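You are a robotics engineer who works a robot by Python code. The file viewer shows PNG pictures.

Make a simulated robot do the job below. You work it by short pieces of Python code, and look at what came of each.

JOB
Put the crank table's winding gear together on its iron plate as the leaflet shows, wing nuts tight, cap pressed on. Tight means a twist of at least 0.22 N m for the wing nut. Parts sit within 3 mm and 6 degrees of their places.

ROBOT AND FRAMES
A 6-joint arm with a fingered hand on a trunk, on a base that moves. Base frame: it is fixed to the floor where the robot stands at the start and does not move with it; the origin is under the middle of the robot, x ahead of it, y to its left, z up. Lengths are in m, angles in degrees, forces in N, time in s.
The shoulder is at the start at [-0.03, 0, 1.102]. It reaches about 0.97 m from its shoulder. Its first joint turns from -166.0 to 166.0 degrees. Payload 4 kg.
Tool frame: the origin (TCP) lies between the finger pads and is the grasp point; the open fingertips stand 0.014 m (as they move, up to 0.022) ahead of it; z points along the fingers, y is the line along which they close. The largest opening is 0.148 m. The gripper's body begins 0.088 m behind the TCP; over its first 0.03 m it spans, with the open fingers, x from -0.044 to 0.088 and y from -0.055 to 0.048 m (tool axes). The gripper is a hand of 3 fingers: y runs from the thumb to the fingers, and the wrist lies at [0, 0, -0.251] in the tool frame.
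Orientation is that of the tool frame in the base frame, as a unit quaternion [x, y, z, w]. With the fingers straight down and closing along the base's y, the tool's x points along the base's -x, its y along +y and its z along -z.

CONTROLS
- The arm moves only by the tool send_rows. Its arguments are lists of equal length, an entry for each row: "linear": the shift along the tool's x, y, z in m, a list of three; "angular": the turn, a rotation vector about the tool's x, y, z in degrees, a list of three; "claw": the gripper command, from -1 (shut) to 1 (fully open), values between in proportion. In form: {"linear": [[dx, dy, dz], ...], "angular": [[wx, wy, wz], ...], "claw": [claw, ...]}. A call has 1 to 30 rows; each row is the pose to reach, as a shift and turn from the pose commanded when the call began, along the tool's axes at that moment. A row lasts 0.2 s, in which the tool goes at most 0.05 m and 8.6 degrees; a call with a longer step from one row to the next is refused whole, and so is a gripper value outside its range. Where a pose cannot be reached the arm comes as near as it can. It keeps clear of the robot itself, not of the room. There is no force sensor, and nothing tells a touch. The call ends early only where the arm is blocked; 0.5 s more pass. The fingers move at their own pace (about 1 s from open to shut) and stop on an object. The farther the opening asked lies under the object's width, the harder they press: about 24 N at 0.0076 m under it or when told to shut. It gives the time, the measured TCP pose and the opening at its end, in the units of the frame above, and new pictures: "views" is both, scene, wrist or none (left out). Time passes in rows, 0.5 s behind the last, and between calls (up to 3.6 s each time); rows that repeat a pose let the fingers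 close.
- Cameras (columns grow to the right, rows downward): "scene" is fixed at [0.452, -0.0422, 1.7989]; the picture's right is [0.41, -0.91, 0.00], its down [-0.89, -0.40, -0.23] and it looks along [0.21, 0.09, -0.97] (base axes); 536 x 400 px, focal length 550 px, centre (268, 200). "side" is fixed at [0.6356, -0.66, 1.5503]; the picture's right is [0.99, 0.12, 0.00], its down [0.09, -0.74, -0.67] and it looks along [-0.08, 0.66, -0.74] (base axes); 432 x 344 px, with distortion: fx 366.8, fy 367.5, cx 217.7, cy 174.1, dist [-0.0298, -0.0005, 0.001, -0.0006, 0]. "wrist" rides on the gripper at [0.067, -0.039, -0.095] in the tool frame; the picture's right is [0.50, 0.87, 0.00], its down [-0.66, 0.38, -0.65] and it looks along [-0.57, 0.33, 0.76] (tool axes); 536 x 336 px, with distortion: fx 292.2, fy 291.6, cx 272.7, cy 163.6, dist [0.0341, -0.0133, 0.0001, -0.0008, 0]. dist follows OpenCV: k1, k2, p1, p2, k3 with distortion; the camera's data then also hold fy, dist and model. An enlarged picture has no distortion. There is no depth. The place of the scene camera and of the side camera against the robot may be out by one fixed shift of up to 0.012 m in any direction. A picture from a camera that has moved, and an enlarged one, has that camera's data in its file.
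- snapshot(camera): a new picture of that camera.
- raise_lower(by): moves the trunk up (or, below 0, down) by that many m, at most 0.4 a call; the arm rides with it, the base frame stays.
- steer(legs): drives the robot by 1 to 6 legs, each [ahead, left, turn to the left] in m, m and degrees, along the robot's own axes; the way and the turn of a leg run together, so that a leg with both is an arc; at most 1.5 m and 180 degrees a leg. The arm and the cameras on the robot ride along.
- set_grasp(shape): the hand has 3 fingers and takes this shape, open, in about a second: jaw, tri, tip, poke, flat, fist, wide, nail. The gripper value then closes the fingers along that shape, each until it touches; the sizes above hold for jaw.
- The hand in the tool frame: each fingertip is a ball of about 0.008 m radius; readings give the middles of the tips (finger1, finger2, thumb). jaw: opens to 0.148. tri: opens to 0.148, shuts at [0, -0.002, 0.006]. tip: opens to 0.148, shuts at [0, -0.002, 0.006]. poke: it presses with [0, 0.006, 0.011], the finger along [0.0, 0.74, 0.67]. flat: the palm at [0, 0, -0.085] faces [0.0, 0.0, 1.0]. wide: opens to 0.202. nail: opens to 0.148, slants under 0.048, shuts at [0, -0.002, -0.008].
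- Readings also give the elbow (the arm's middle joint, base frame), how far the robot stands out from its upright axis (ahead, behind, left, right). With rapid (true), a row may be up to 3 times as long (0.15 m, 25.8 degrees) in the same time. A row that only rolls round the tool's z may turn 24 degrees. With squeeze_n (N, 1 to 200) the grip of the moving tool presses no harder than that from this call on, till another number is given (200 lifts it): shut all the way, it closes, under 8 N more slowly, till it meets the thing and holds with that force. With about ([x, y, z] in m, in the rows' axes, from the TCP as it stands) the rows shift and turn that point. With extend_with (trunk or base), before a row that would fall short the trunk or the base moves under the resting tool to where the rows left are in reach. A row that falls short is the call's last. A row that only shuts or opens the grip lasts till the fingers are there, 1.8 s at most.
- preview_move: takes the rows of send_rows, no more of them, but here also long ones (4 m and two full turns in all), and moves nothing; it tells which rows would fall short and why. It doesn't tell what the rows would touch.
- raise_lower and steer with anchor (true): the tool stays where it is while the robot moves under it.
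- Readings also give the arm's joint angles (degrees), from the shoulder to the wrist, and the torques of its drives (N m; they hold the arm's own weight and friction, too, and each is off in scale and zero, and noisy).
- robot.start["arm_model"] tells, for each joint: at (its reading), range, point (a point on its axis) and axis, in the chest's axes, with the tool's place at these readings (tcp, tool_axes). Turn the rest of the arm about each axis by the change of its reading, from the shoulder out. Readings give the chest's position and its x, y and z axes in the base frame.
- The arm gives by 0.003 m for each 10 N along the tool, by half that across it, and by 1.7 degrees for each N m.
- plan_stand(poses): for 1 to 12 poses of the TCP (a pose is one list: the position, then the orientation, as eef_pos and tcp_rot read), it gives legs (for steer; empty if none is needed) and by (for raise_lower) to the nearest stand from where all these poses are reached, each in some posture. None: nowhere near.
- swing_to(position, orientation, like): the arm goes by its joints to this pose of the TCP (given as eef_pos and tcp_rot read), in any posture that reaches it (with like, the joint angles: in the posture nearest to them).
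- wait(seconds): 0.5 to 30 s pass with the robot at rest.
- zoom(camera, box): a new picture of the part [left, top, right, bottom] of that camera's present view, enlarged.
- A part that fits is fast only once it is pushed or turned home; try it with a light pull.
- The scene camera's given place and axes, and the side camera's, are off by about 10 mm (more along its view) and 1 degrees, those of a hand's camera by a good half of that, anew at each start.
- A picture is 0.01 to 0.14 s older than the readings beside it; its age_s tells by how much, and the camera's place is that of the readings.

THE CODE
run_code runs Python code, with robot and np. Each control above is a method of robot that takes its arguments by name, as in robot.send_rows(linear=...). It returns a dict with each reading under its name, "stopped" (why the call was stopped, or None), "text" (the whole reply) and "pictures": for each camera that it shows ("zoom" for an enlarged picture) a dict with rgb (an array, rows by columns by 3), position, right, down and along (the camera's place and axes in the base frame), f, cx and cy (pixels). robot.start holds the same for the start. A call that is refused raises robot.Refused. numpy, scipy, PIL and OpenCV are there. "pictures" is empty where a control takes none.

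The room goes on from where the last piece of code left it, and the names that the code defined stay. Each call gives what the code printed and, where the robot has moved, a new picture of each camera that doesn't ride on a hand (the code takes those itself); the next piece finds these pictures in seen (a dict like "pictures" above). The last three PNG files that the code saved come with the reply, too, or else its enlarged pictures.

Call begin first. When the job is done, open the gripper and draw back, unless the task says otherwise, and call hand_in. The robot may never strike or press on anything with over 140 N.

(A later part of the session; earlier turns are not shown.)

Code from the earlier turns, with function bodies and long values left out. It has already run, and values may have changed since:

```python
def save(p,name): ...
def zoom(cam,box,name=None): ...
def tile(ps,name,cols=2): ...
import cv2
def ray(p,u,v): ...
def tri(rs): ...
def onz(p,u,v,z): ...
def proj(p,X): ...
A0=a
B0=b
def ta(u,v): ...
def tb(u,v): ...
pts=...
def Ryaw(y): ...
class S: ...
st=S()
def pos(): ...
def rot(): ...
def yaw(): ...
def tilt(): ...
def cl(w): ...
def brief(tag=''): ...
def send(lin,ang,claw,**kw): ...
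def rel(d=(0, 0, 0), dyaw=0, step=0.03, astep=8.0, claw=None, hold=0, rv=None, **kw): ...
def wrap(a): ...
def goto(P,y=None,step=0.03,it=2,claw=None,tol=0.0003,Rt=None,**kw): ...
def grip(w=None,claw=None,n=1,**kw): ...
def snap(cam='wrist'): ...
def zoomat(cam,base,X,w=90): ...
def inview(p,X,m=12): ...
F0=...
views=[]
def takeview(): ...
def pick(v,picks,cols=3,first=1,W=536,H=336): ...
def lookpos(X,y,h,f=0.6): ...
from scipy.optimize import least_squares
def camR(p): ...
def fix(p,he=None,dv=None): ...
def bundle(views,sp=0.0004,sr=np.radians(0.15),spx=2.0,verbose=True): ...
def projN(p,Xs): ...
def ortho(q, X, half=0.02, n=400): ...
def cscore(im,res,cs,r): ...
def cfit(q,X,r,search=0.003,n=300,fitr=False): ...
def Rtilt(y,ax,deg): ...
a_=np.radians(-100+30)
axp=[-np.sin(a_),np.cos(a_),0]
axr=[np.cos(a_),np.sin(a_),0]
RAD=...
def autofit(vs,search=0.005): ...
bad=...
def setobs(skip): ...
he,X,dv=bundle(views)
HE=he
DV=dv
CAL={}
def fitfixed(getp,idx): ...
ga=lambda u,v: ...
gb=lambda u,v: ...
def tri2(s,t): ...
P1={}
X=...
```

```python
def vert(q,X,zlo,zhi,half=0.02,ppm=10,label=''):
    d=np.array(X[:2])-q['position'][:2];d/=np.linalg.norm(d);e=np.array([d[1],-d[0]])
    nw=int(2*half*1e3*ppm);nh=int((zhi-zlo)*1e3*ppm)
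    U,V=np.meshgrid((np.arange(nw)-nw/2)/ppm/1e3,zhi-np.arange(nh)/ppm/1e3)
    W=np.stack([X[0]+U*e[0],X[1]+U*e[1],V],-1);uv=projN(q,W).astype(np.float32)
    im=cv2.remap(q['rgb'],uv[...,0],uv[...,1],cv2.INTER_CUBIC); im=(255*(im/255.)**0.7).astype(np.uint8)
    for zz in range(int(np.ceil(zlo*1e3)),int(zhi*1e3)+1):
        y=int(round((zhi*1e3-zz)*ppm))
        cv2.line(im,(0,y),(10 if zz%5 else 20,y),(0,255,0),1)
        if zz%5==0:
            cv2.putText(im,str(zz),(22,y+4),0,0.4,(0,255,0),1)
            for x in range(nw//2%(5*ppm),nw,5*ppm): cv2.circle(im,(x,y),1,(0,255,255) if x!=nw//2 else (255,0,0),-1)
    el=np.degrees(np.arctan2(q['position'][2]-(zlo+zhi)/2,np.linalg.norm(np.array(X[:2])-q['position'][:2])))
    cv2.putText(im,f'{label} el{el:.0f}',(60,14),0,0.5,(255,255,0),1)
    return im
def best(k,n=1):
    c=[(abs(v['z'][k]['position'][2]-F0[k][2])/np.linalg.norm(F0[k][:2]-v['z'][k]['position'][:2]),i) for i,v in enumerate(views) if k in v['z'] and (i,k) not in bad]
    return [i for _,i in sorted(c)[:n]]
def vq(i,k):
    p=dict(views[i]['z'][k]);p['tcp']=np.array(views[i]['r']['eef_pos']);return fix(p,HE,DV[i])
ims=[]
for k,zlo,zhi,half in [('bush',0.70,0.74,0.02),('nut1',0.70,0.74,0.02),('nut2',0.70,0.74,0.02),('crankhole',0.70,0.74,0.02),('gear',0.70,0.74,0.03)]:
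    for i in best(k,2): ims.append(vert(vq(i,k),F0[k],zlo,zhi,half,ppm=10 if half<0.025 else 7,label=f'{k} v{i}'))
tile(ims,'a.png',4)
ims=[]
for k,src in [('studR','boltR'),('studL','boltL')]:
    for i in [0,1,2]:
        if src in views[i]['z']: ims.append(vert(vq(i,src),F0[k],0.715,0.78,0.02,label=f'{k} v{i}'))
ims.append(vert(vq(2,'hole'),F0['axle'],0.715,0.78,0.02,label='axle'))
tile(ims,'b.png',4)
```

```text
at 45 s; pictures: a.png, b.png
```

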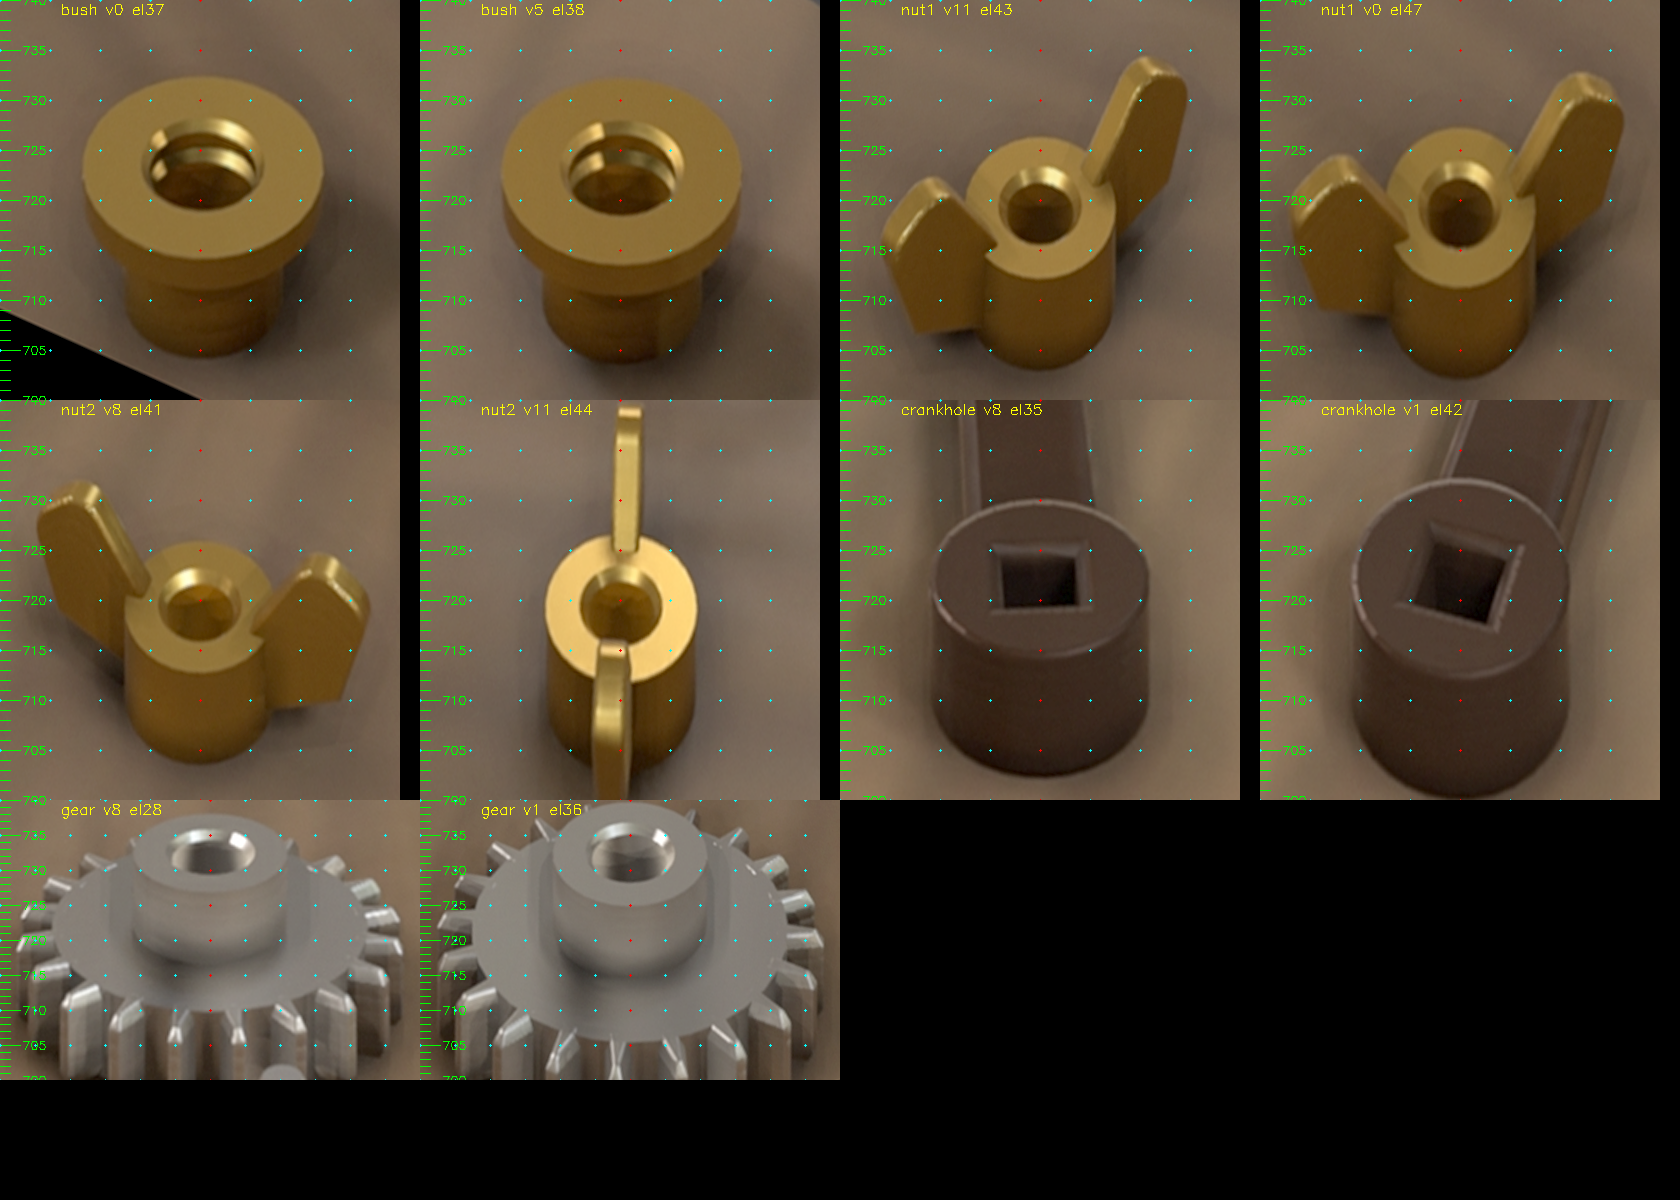

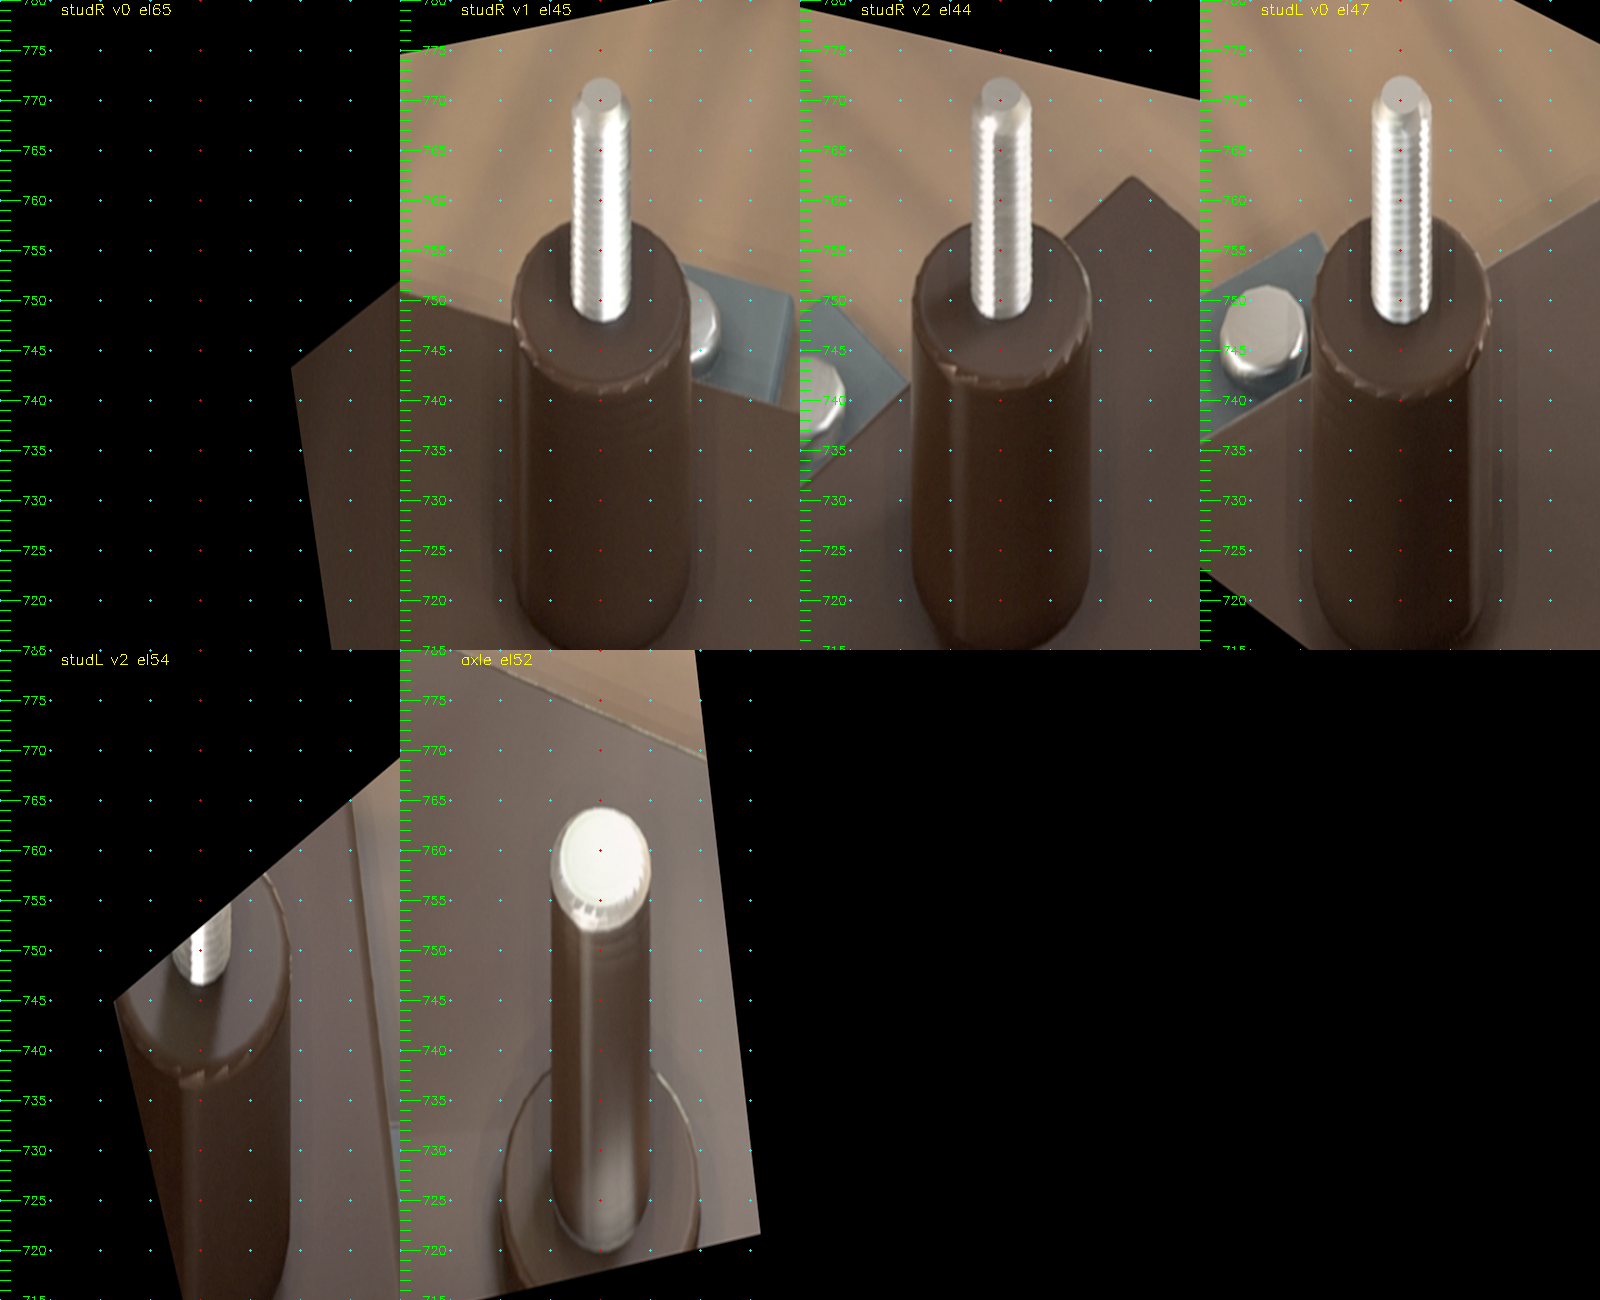

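```python
goto([0.58,0.30,0.84],-68); brief()
ims=[]
for w in [0.06,0.04,0.024,0.012,0.0]:
    grip(w); print(w,st.r['opening'],st.r['fingertips'],st.r['time_s']); ims.append(snap())
ims.append(zoomat('side',fix(seen['side'],CAL['side']),pos()+[0,0,0.03],w=72))
tile(ims,'a.png',3)
```

```text
t 49.0 pos [0.5804 0.3002 0.8396] yaw -68.0 tilt [-0.19  0.13] open 0.148 j [-26.9, 33.2, 0.0, 106.1, -6.9, 33.1, 32.1] stopped None
0.06 0.0581 [[0.0313, 0.0181, 0.0063], [-0.0313, 0.0183, 0.0062], [-0.0005, -0.0365, 0.0056]] 51.3
0.04 0.04 [[0.0236, 0.0132, 0.0049], [-0.0238, 0.0138, 0.0047], [0.0004, -0.0267, 0.0063]] 52.6
0.024 0.0245 [[0.0169, 0.0102, 0.0063], [-0.017, 0.0101, 0.0061], [-0.0004, -0.0199, 0.0057]] 54.0
0.012 0.0122 [[0.0062, 0.0025, 0.0025], [-0.0062, 0.0045, 0.0018], [-0.0007, -0.0082, 0.0027]] 55.1
0.0 0.0001 [[0.0051, 0.0041, 0.0065], [-0.0054, 0.0029, 0.0063], [-0.0005, -0.0063, 0.0058]] 56.2
at 56 s; pictures: scene, side, a.png
```

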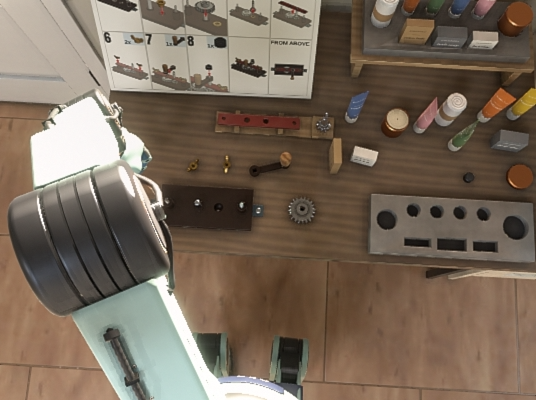

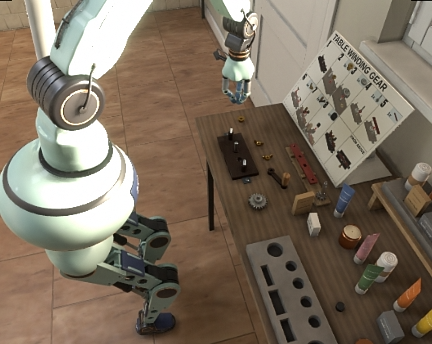

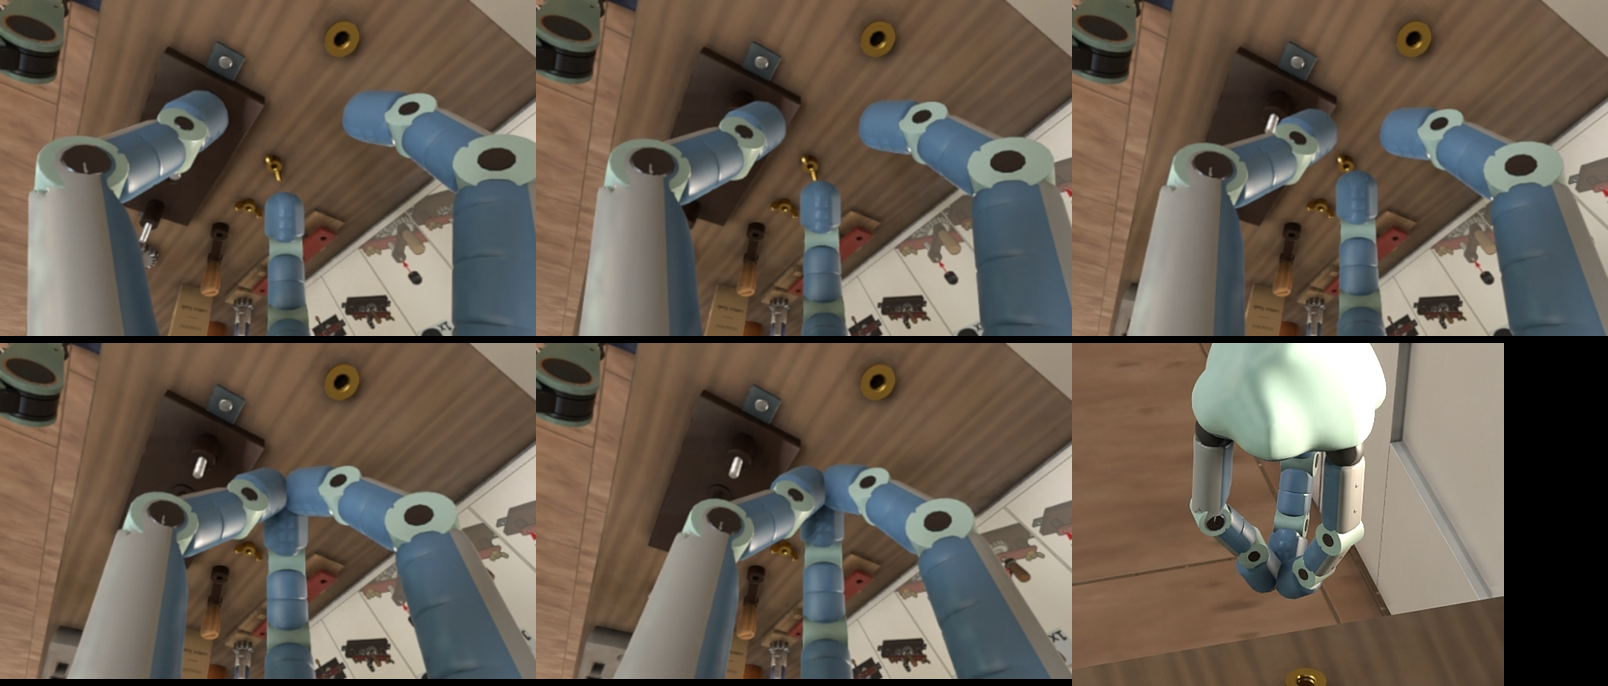

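```python
def tips():
    t=np.array(st.r['fingertips']); return t
def trep(tag=''):
    t=tips(); print(tag,'open',st.r['opening'],'r',(np.linalg.norm(t[:,:2],axis=1)*1e3).round(1),'az',np.degrees(np.arctan2(t[:,1],t[:,0])).round(0),'z',(t[:,2]*1e3).round(1))
ims=[]
for sh in ['jaw','tri','tip','nail']:
    st.r=robot.set_grasp(shape=sh); st.claw=1
    for w in [0.036,0.028,0.022,0.018,0.014,0.010,0.006,0.0]:
        grip(w,n=2); trep(f'{sh} {w}')
        if w in (0.022,0.014,0.006): ims.append(snap())
tile(ims,'a.png',3)
```

```text
jaw 0.036 open 0.0357 r [24.7 25.2 25.4] az [ 28. 148. -89.] z [6.3 6.2 6.5]
jaw 0.028 open 0.0249 r [17.4 17.5 20.2] az [ 30. 150. -90.] z [5.5 4.9 6. ]
jaw 0.022 open 0.0221 r [17.3 15.8 17.9] az [ 29. 150. -89.] z [4.5 4.6 5.1]
jaw 0.018 open 0.0186 r [15.1 15.2 16.5] az [ 29. 150. -89.] z [5.3 5.1 4.9]
jaw 0.014 open 0.0136 r [11.3 12.  12.9] az [ 35. 148. -88.] z [3.3 4.3 4.5]
jaw 0.01 open 0.01 r [10.6 10.2 11.3] az [ 29. 149. -91.] z [4.9 4.4 4.7]
jaw 0.006 open 0.0077 r [6.8 6.  8.1] az [ 25. 148. -91.] z [1.4 4.3 3.7]
jaw 0.0 open 0.0 r [6.4 5.9 5.9] az [ 28. 146. -84.] z [5.1 6.5 5.3]
tri 0.036 open 0.0343 r [24.2 23.5 26.1] az [ 29. 150. -90.] z [6.  6.1 6.3]
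tri 0.028 open 0.0282 r [19.8 20.1 20.7] az [ 30. 151. -90.] z [5.5 5.  5.1]
tri 0.022 open 0.0217 r [15.8 14.3 16.5] az [ 31. 151. -91.] z [5.6 5.5 5. ]
tri 0.018 open 0.0194 r [15.8 16.4 16.5] az [ 31. 152. -91.] z [5.6 5.2 5. ]
tri 0.014 open 0.0149 r [14.1 14.1 15.1] az [ 29. 153. -92.] z [4.4 5.4 4.9]
tri 0.01 open 0.0096 r [12.6 13.3 12.9] az [ 33. 153. -86.] z [6.3 6.5 5.3]
tri 0.006 open 0.0052 r [10.7 10.7 11.2] az [ 30. 152. -93.] z [5.8 5.5 6. ]
tri 0.0 open 0.0 r [6.4 6.2 5.6] az [ 43. 137. -91.] z [6.6 5.9 6.1]
tip 0.036 open 0.0351 r [25.7 25.7 25.6] az [ 30. 150. -89.] z [6.3 6.2 5.8]
tip 0.028 open 0.027 r [20.3 19.4 20.8] az [ 30. 150. -89.] z [5.2 4.9 4.9]
tip 0.022 open 0.022 r [17.9 18.6 18.2] az [ 29. 152. -93.] z [6.5 6.1 6. ]
tip 0.018 open 0.0181 r [12.8 12.8 16. ] az [ 28. 146. -90.] z [4.6 3.8 4.9]
tip 0.014 open 0.0148 r [13.5 14.4 14.9] az [ 31. 150. -90.] z [4.8 5.3 5.9]
tip 0.01 open 0.0105 r [ 9.8 11.4 12.3] az [ 33. 153. -92.] z [4.9 4.9 5.7]
tip 0.006 open 0.0078 r [6.4 8.7 8.7] az [ 29. 149. -87.] z [4.5 4.1 4.5]
tip 0.0 open 0.0001 r [6.1 5.2 5. ] az [ 37. 151. -87.] z [5.6 5.2 4.3]
nail 0.036 open 0.0349 r [26.4 25.5 26.4] az [ 31. 152. -91.] z [-8.9 -7.8 -7.7]
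nail 0.028 open 0.0273 r [21.6 22.4 22.1] az [ 32. 149. -90.] z [-8.5 -8.8 -8.9]
nail 0.022 open 0.0205 r [17.8 18.2 19.5] az [ 29. 150. -88.] z [-7.8 -7.8 -8. ]
nail 0.018 open 0.0177 r [16.5 16.  16.7] az [ 31. 150. -90.] z [-7.6 -9.9 -7.9]
nail 0.014 open 0.0135 r [13.  13.6 15. ] az [ 32. 150. -92.] z [-8.4 -7.5 -7.6]
nail 0.01 open 0.0097 r [11.6 11.6 12. ] az [ 32. 154. -90.] z [-8.6 -9.6 -9.2]
nail 0.006 open 0.0054 r [ 9.6 10.3 10. ] az [ 30. 152. -90.] z [-8.6 -8.9 -8. ]
nail 0.0 open 0.0001 r [6.6 7.  5.2] az [ 38. 137. -92.] z [-9.4 -9.6 -8.8]
at 98 s; pictures: scene, side, a.png
```

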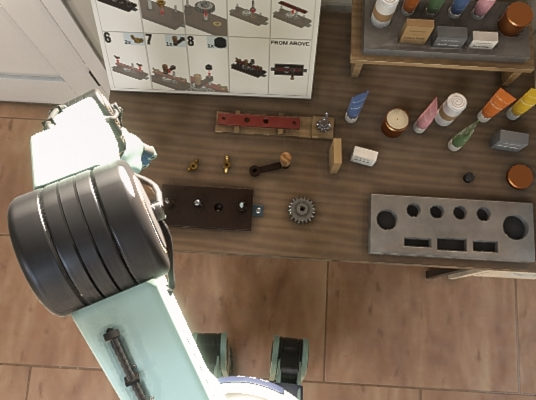

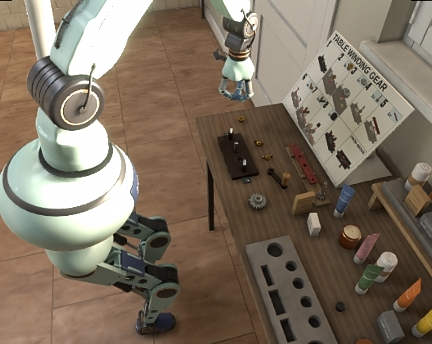

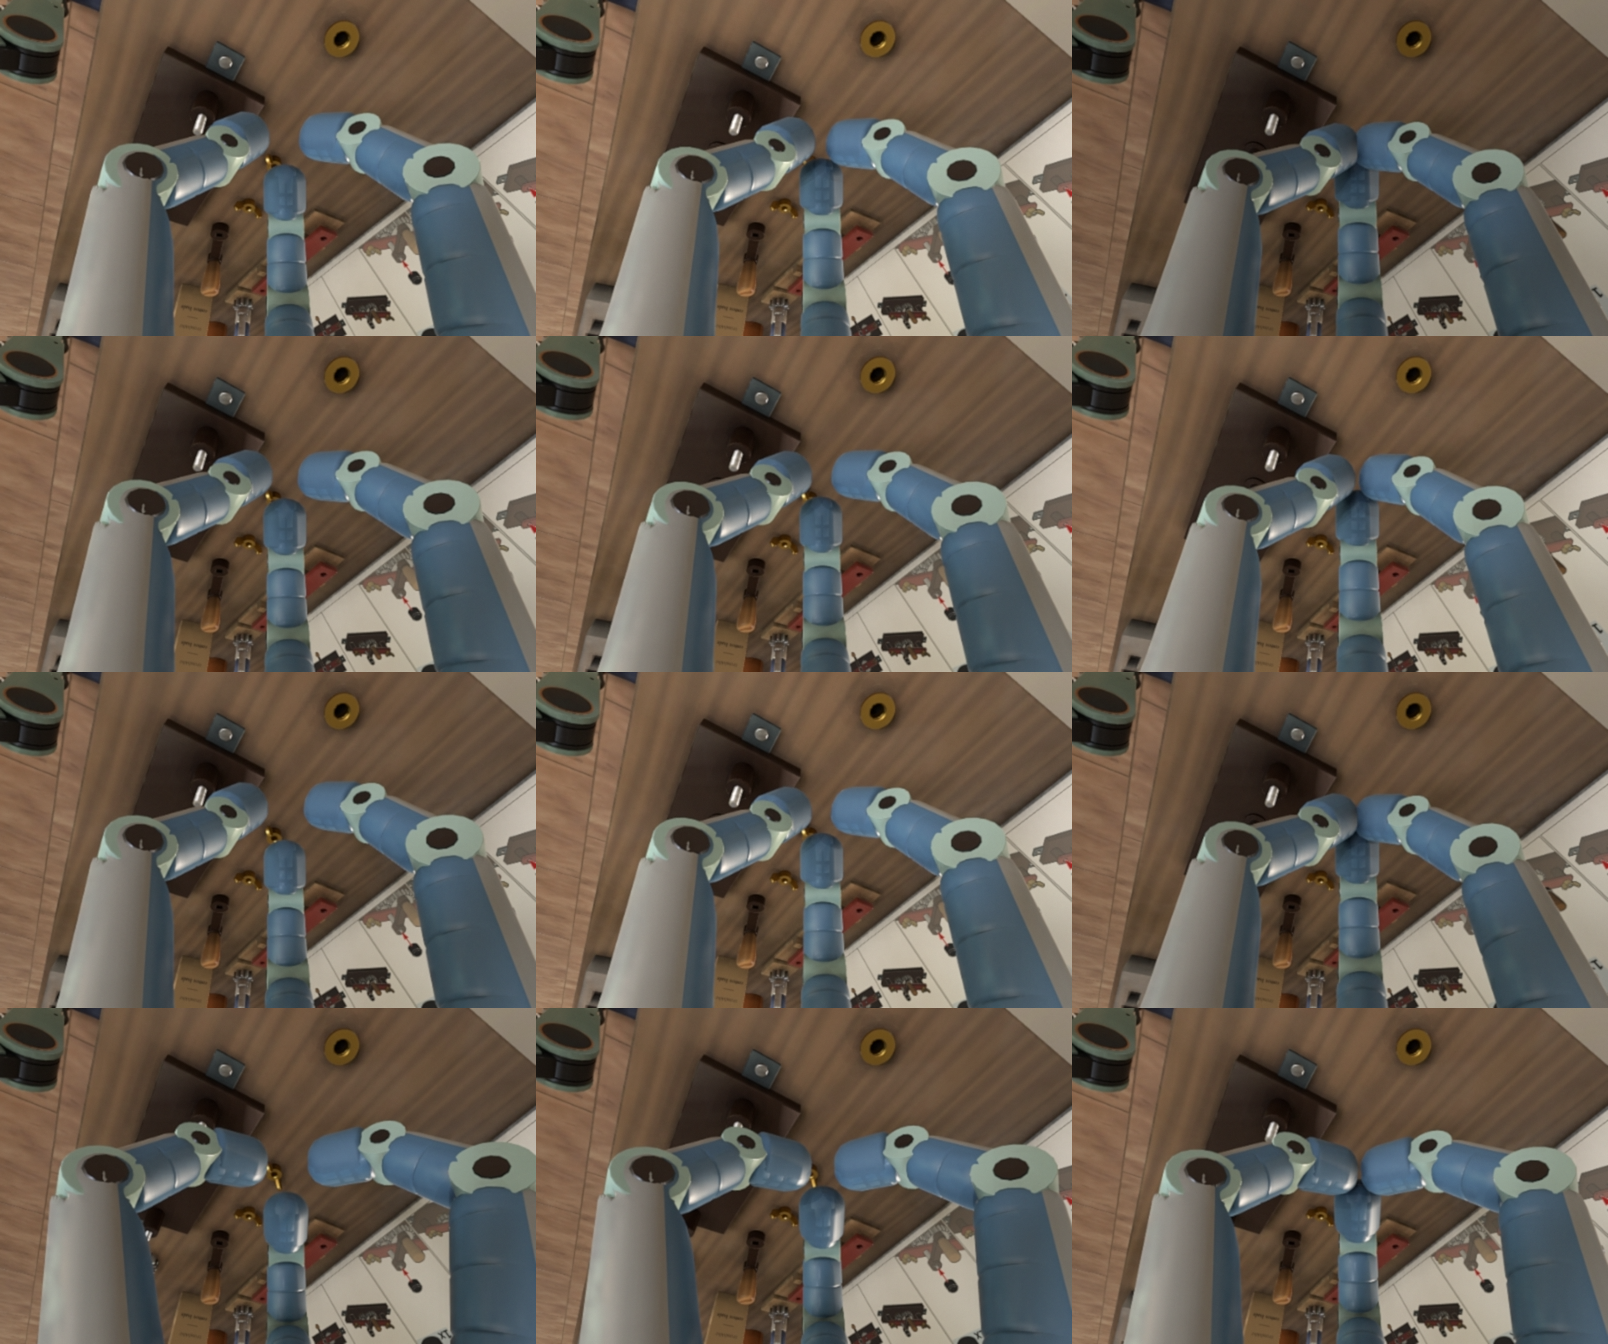

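```python
st.r=robot.set_grasp(shape='tri'); st.claw=1
grip(0.044)
SIDE0=fix(robot.start['pictures']['side'],CAL['side']); SCENE0=fix(robot.start['pictures']['scene'],CAL['scene'])
def wz(X,w=90,base=None):
    base=fix(snap()) if base is None else base
    return fix(zoomat('wrist',base,X,w))
def sz(X,w=72): return fix(zoomat('side',SIDE0,X,w),CAL['side'])
def cz(X,w=90): return fix(zoomat('scene',SCENE0,X,w),CAL['scene'])
B=F0['bush'].copy()
goto([B[0],B[1],0.76],-8.5); brief()
goto([B[0],B[1],0.7275],-8.5,step=0.01); brief(); trep()
q=wz(B,w=150); Y,sc,o,r_=cfit(q,B,0.0119,0.003,fitr=True); print(Y,sc,r_)
tile([q,o,sz(B)],'a.png',3)
```

```text
t 104.5 pos [0.5945 0.3411 0.7592] yaw -8.5 tilt [0.01 0.11] open 0.0433 j [-28.3, 46.8, 0.0, 94.8, -7.9, 31.0, -25.0] stopped None
 t 106.0 pos [0.5961 0.3422 0.7278] yaw -8.5 tilt [0.01 0.11] open 0.0433 j [-27.9, 51.0, 0.0, 93.1, -8.5, 28.5, -24.7] stopped None
 open 0.0433 r [29.6 30.  29.6] az [ 30. 148. -90.] z [6.  5.8 5.8]
[0.5959 0.3418 0.7229] 1.5096192323345794 0.012125000000000002
at 106 s; pictures: scene, side, a.png
```

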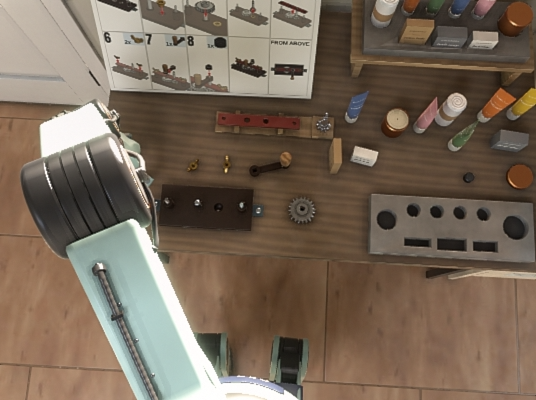

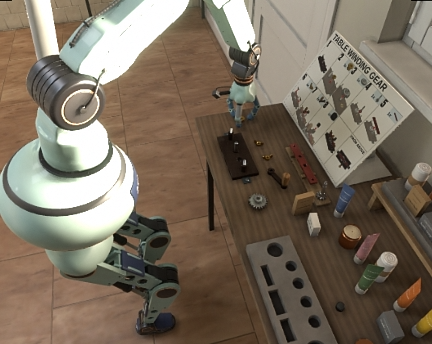

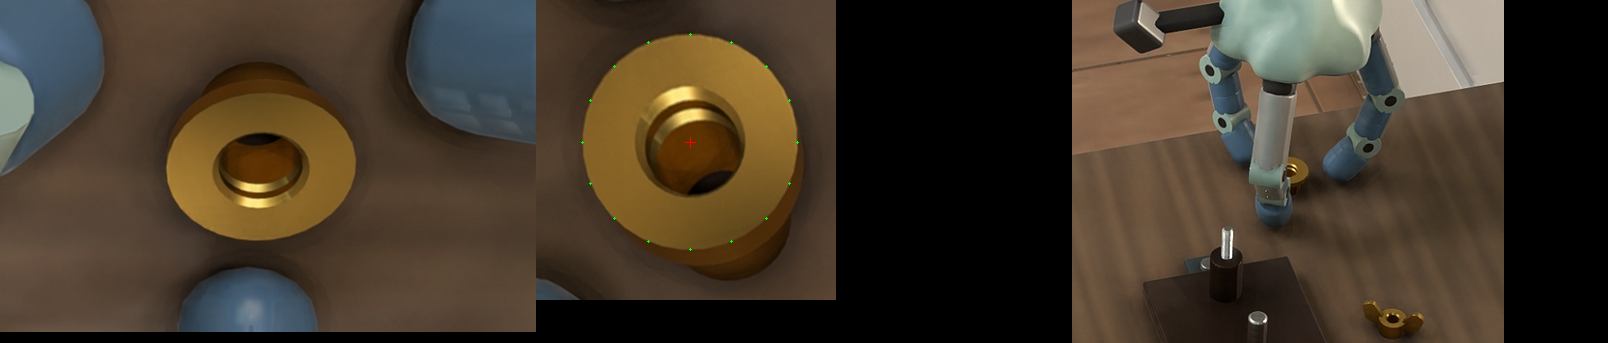

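```python
def drawtips(q):
    im=q['rgb'].copy()
    for t in tips():
        X=pos()+rot().apply(t);u,v=proj(q,X);d=(X-q['position']);d/=np.linalg.norm(d);e1=np.cross(d,[0,0,1]);e1/=np.linalg.norm(e1);e2=np.cross(d,e1)
        for a in np.linspace(0,2*np.pi,24,endpoint=False):
            u,v=proj(q,X+0.008*(np.cos(a)*e1+np.sin(a)*e2));cv2.circle(im,(int(u),int(v)),1,(255,0,0),-1)
    return im
grip(0.030); trep()
grip(claw=-1,squeeze_n=8,n=2); trep(); brief()
q=wz(B,w=180); Y,sc,o,r_=cfit(q,B,0.012,0.003,fitr=True); print(Y,sc,r_,'rel',Y-pos())
tile([drawtips(q),o,drawtips(sz(B))],'a.png',3)
```

```text
open 0.0286 r [16.1 17.4 18.9] az [ 29. 150. -91.] z [3.1 3.  3.4]
 open 0.0273 r [16.1 18.3 18.9] az [ 29. 149. -91.] z [3.1 3.6 3.4]
 t 107.7 pos [0.5961 0.3423 0.7282] yaw -8.5 tilt [0.01 0.11] open 0.0273 j [-27.9, 50.9, 0.0, 93.1, -8.5, 28.5, -24.7] stopped None
[0.5967 0.3393 0.7229] 0.8001791858200967 0.012125 rel [ 0.0006 -0.003  -0.0053]
at 108 s; pictures: scene, side, a.png
```

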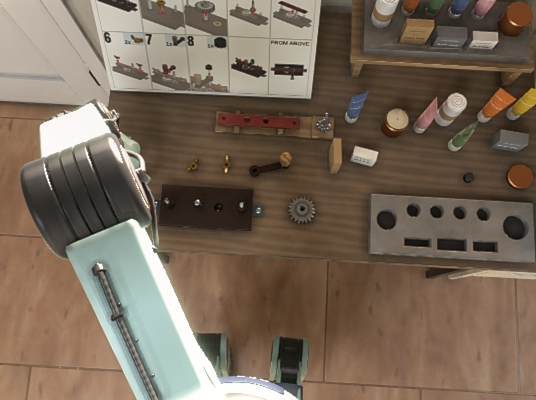

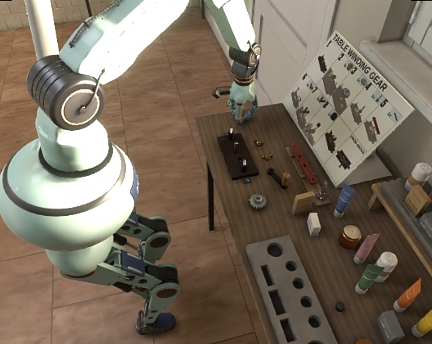

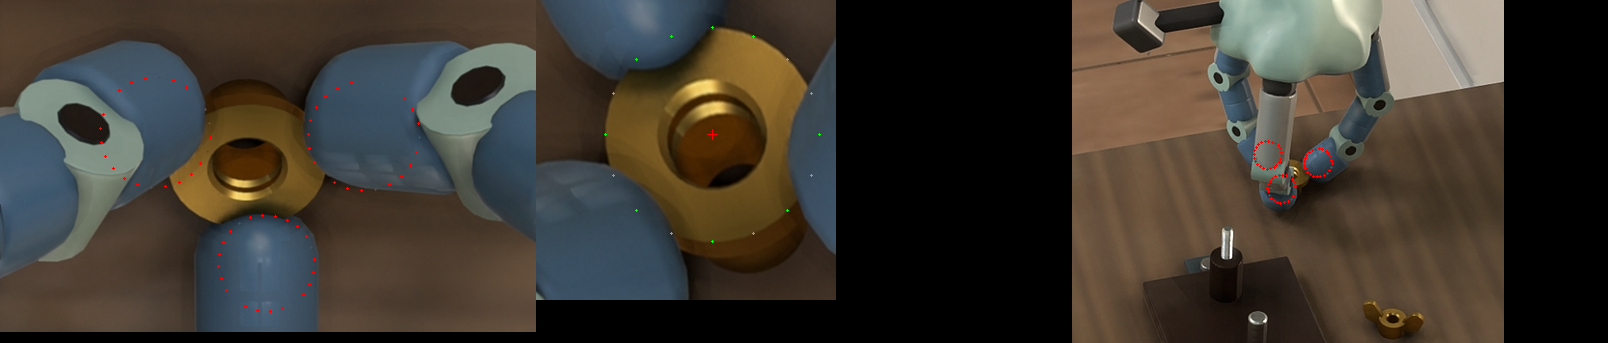

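```python
rel([0,0,0.016],step=0.008); brief(); trep()
Bh=Y+[0,0,0.016]
q=wz(Bh,w=180); Y2,sc,o,r_=cfit(q,Bh,0.012,0.003,fitr=True); print(Y2,sc,r_,'rel',Y2-pos())
s_=sz(Bh)
tile([drawtips(q),o,s_],'a.png',3)
```

```text
t 108.8 pos [0.5956 0.3424 0.7442] yaw -8.5 tilt [-0.14 -0.33] open 0.0216 j [-28.1, 49.1, 0.0, 93.6, -8.4, 30.2, -24.7] stopped None
 open 0.0216 r [ 9.7  9.6 12.1] az [ 34. 150. -91.] z [1.5 2.  2.4]
[0.5956 0.3403 0.7389] 0.18808086045537872 0.01205 rel [ 0.     -0.0021 -0.0053]
at 109 s; pictures: scene, side, a.png
```

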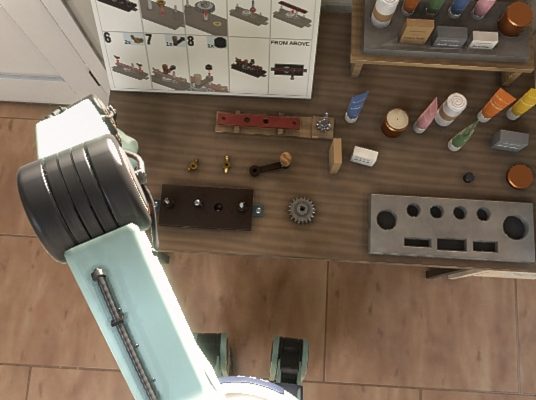

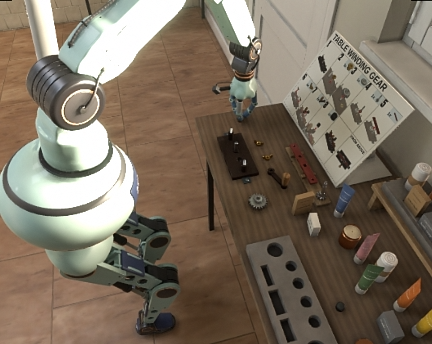

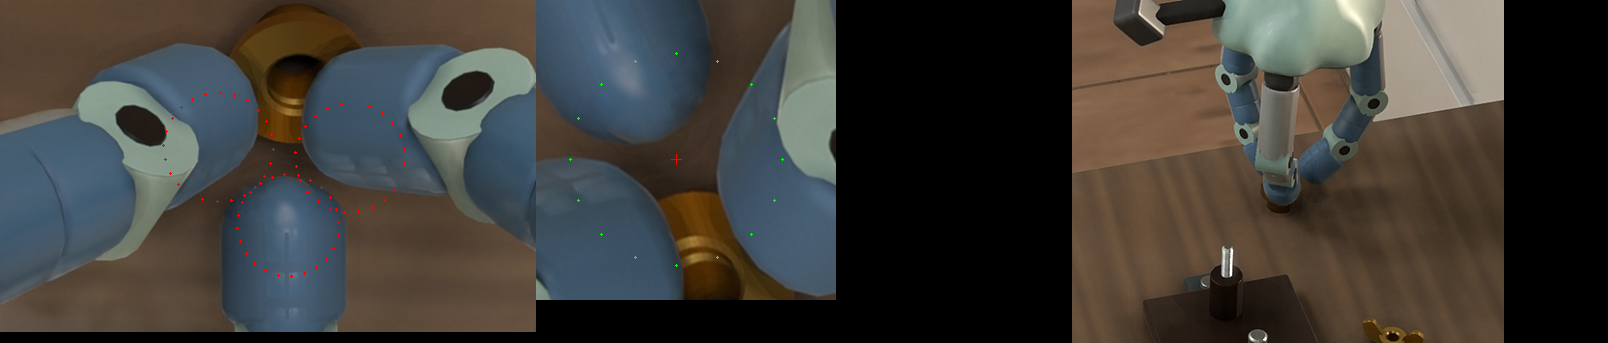

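```python
st.r=robot.wait(seconds=1); trep()
ims=[drawtips(wz(pos(),w=180))]
for w in [0.04,0.03,0.024]:
    grip(w,n=1); trep(w); st.r=robot.wait(seconds=1); trep(); ims.append(drawtips(wz(pos(),w=180)))
grip(0.044); trep()
q=wz(B,w=180); Y,sc,o,r_=cfit(q,B,0.012,0.005,fitr=True); print(Y,sc,r_)
tile(ims+[drawtips(q),o],'a.png',3)
```

```text
open 0.0 r [5.8 6.9 7.5] az [ 41. 155. -88.] z [7.2 5.8 5.6]
0.04 open 0.0396 r [26.9 27.7 27.6] az [ 32. 151. -91.] z [4.4 5.4 6. ]
 open 0.0401 r [27.4 28.1 27.6] az [ 31. 150. -91.] z [5.5 6.3 6. ]
0.03 open 0.0311 r [19.1 17.5 19.5] az [ 32. 150. -91.] z [3.8 3.5 4. ]
 open 0.0302 r [21.6 23.6 23.5] az [ 30. 152. -91.] z [6.3 5.6 5.7]
0.024 open 0.0246 r [19.4 18.8 20.1] az [ 27. 149. -91.] z [5.7 5.6 5.4]
 open 0.0229 r [19.5 20.6 20.1] az [ 29. 149. -91.] z [6.6 6.2 5.4]
 open 0.0427 r [30.4 30.1 29.3] az [ 30. 150. -90.] z [6.1 6.8 6. ]
[0.591  0.3429 0.7229] 1.3013212262628675 0.012025
at 117 s; pictures: scene, side, a.png
```

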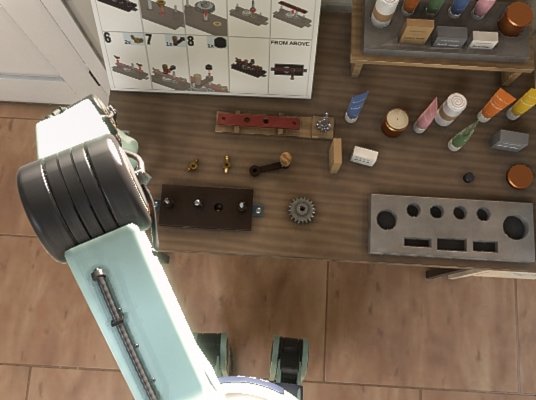

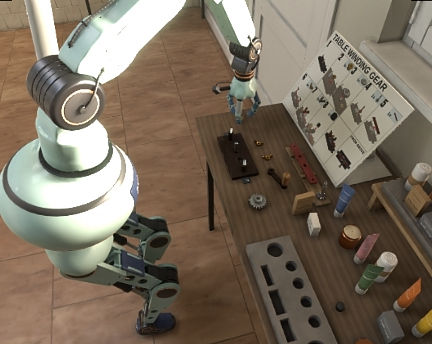

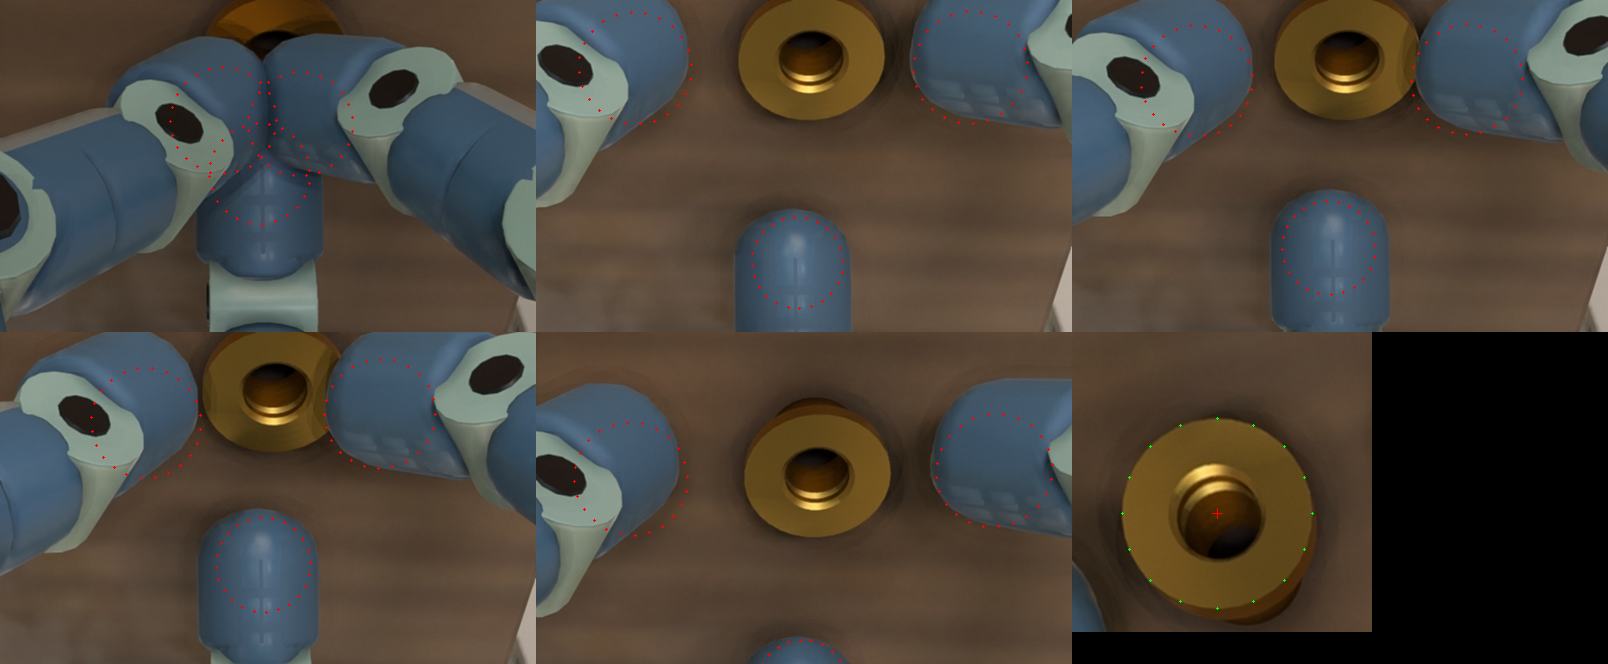

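```python
def wait(s=1): st.r=robot.wait(seconds=s); return st.r
B=Y.copy()
grip(0.038); wait(1)
goto([B[0],B[1],0.7265],-8.5,step=0.01); brief(); trep()
q=wz(B,w=180); Y,sc,o,r_=cfit(q,B,0.012,0.003,fitr=True); print(Y,sc,r_,Y-pos())
grip(claw=-1,squeeze_n=3,n=1); trep()
for i in range(3): wait(0.5); trep()
brief()
q2=wz(B,w=180); Y,sc,o,r_=cfit(q2,B,0.012,0.003,fitr=True); print(Y,sc,r_,Y-pos())
tile([drawtips(q),drawtips(q2),o],'a.png',3)
```

```text
t 120.5 pos [0.5909 0.3409 0.7251] yaw -8.6 tilt [0.14 0.33] open 0.0379 j [-28.3, 50.8, 0.0, 94.4, -8.8, 27.1, -24.0] stopped None
 open 0.0379 r [26.5 27.  26.4] az [ 30. 148. -90.] z [6.1 6.3 4.5]
[0.5916 0.3446 0.7229] 1.526530487148435 0.012175 [ 0.0007  0.0037 -0.0022]
 open 0.0156 r [18.3 17.7 18.5] az [ 32. 150. -90.] z [7.1 6.6 7.6]
 open 0.0191 r [17.1 15.3 15.8] az [ 27. 148. -91.] z [4.9 4.4 4.8]
 open 0.019 r [17.1 14.5 15.8] az [ 27. 148. -91.] z [4.9 4.6 4.8]
 open 0.019 r [17.1 14.5 15.8] az [ 27. 148. -91.] z [4.9 4.6 4.8]
 t 122.9 pos [0.5893 0.3411 0.7259] yaw -8.6 tilt [0.13 0.22] open 0.019 j [-28.3, 50.7, 0.0, 94.4, -8.8, 27.1, -24.0] stopped None
[0.5903 0.3446 0.7229] 0.5582285634792258 0.012025000000000001 [ 0.001   0.0035 -0.003 ]
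at 123 s; pictures: scene, side, a.png
```

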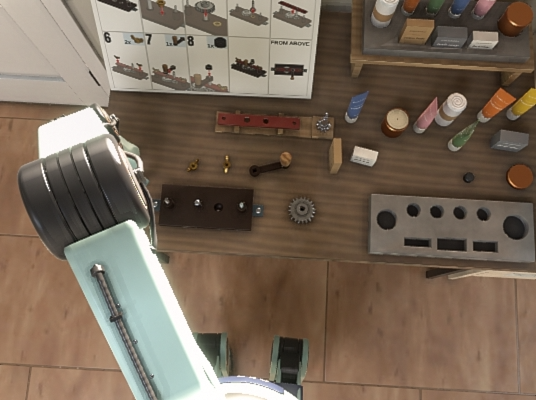

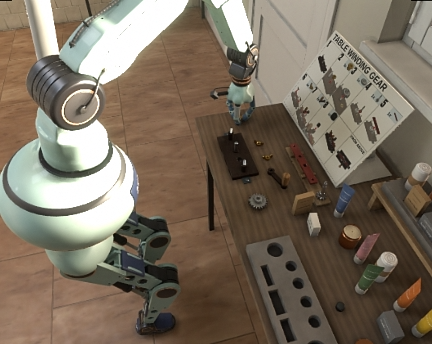

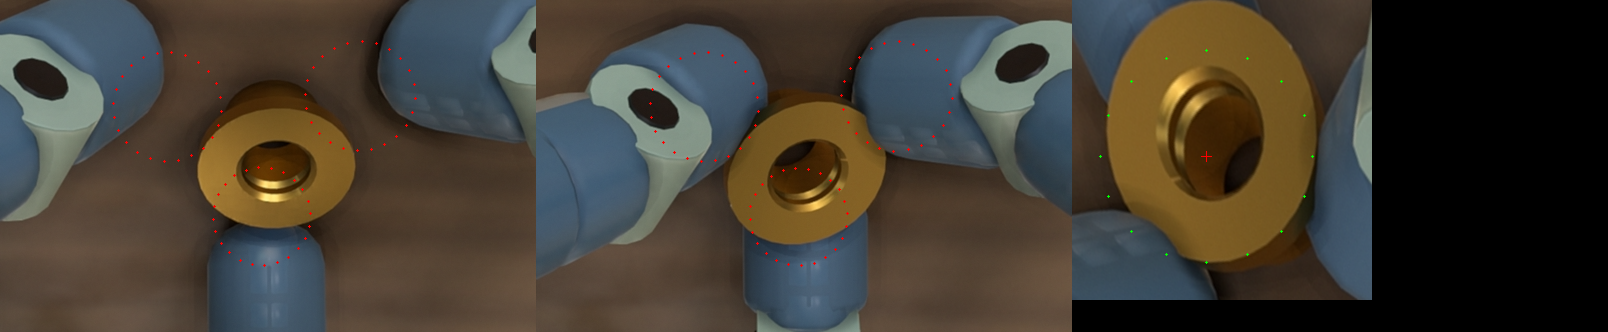

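```python
ws=np.linspace(0.018,0.044,9)
send([[0,0,0]]*9,[[0,0,0]]*9,[cl(w) for w in ws]); wait(1); trep(); brief()
q=wz(B,w=180); Y,sc,o,r_=cfit(q,B,0.012,0.006,fitr=True); print(Y,sc,r_,Y-pos()); im=drawtips(q)
rel([0,0,0.02],step=0.01); brief()
tile([im,o],'a.png',3)
```

```text
open 0.0451 r [29.7 29.5 29.4] az [ 31. 151. -89.] z [6.2 6.4 6.4]
 t 126.4 pos [0.5893 0.3411 0.7259] yaw -8.6 tilt [0.13 0.22] open 0.0451 j [-28.3, 50.7, 0.0, 94.4, -8.8, 27.1, -24.0] stopped None
[0.5931 0.3386 0.7229] 1.6214618688068942 0.0122 [ 0.0038 -0.0025 -0.003 ]
 t 127.1 pos [0.5905 0.3416 0.7453] yaw -8.5 tilt [0.25 0.33] open 0.0451 j [-28.4, 48.2, 0.0, 95.4, -8.4, 28.5, -24.3] stopped None
at 127 s; pictures: scene, side, a.png
```

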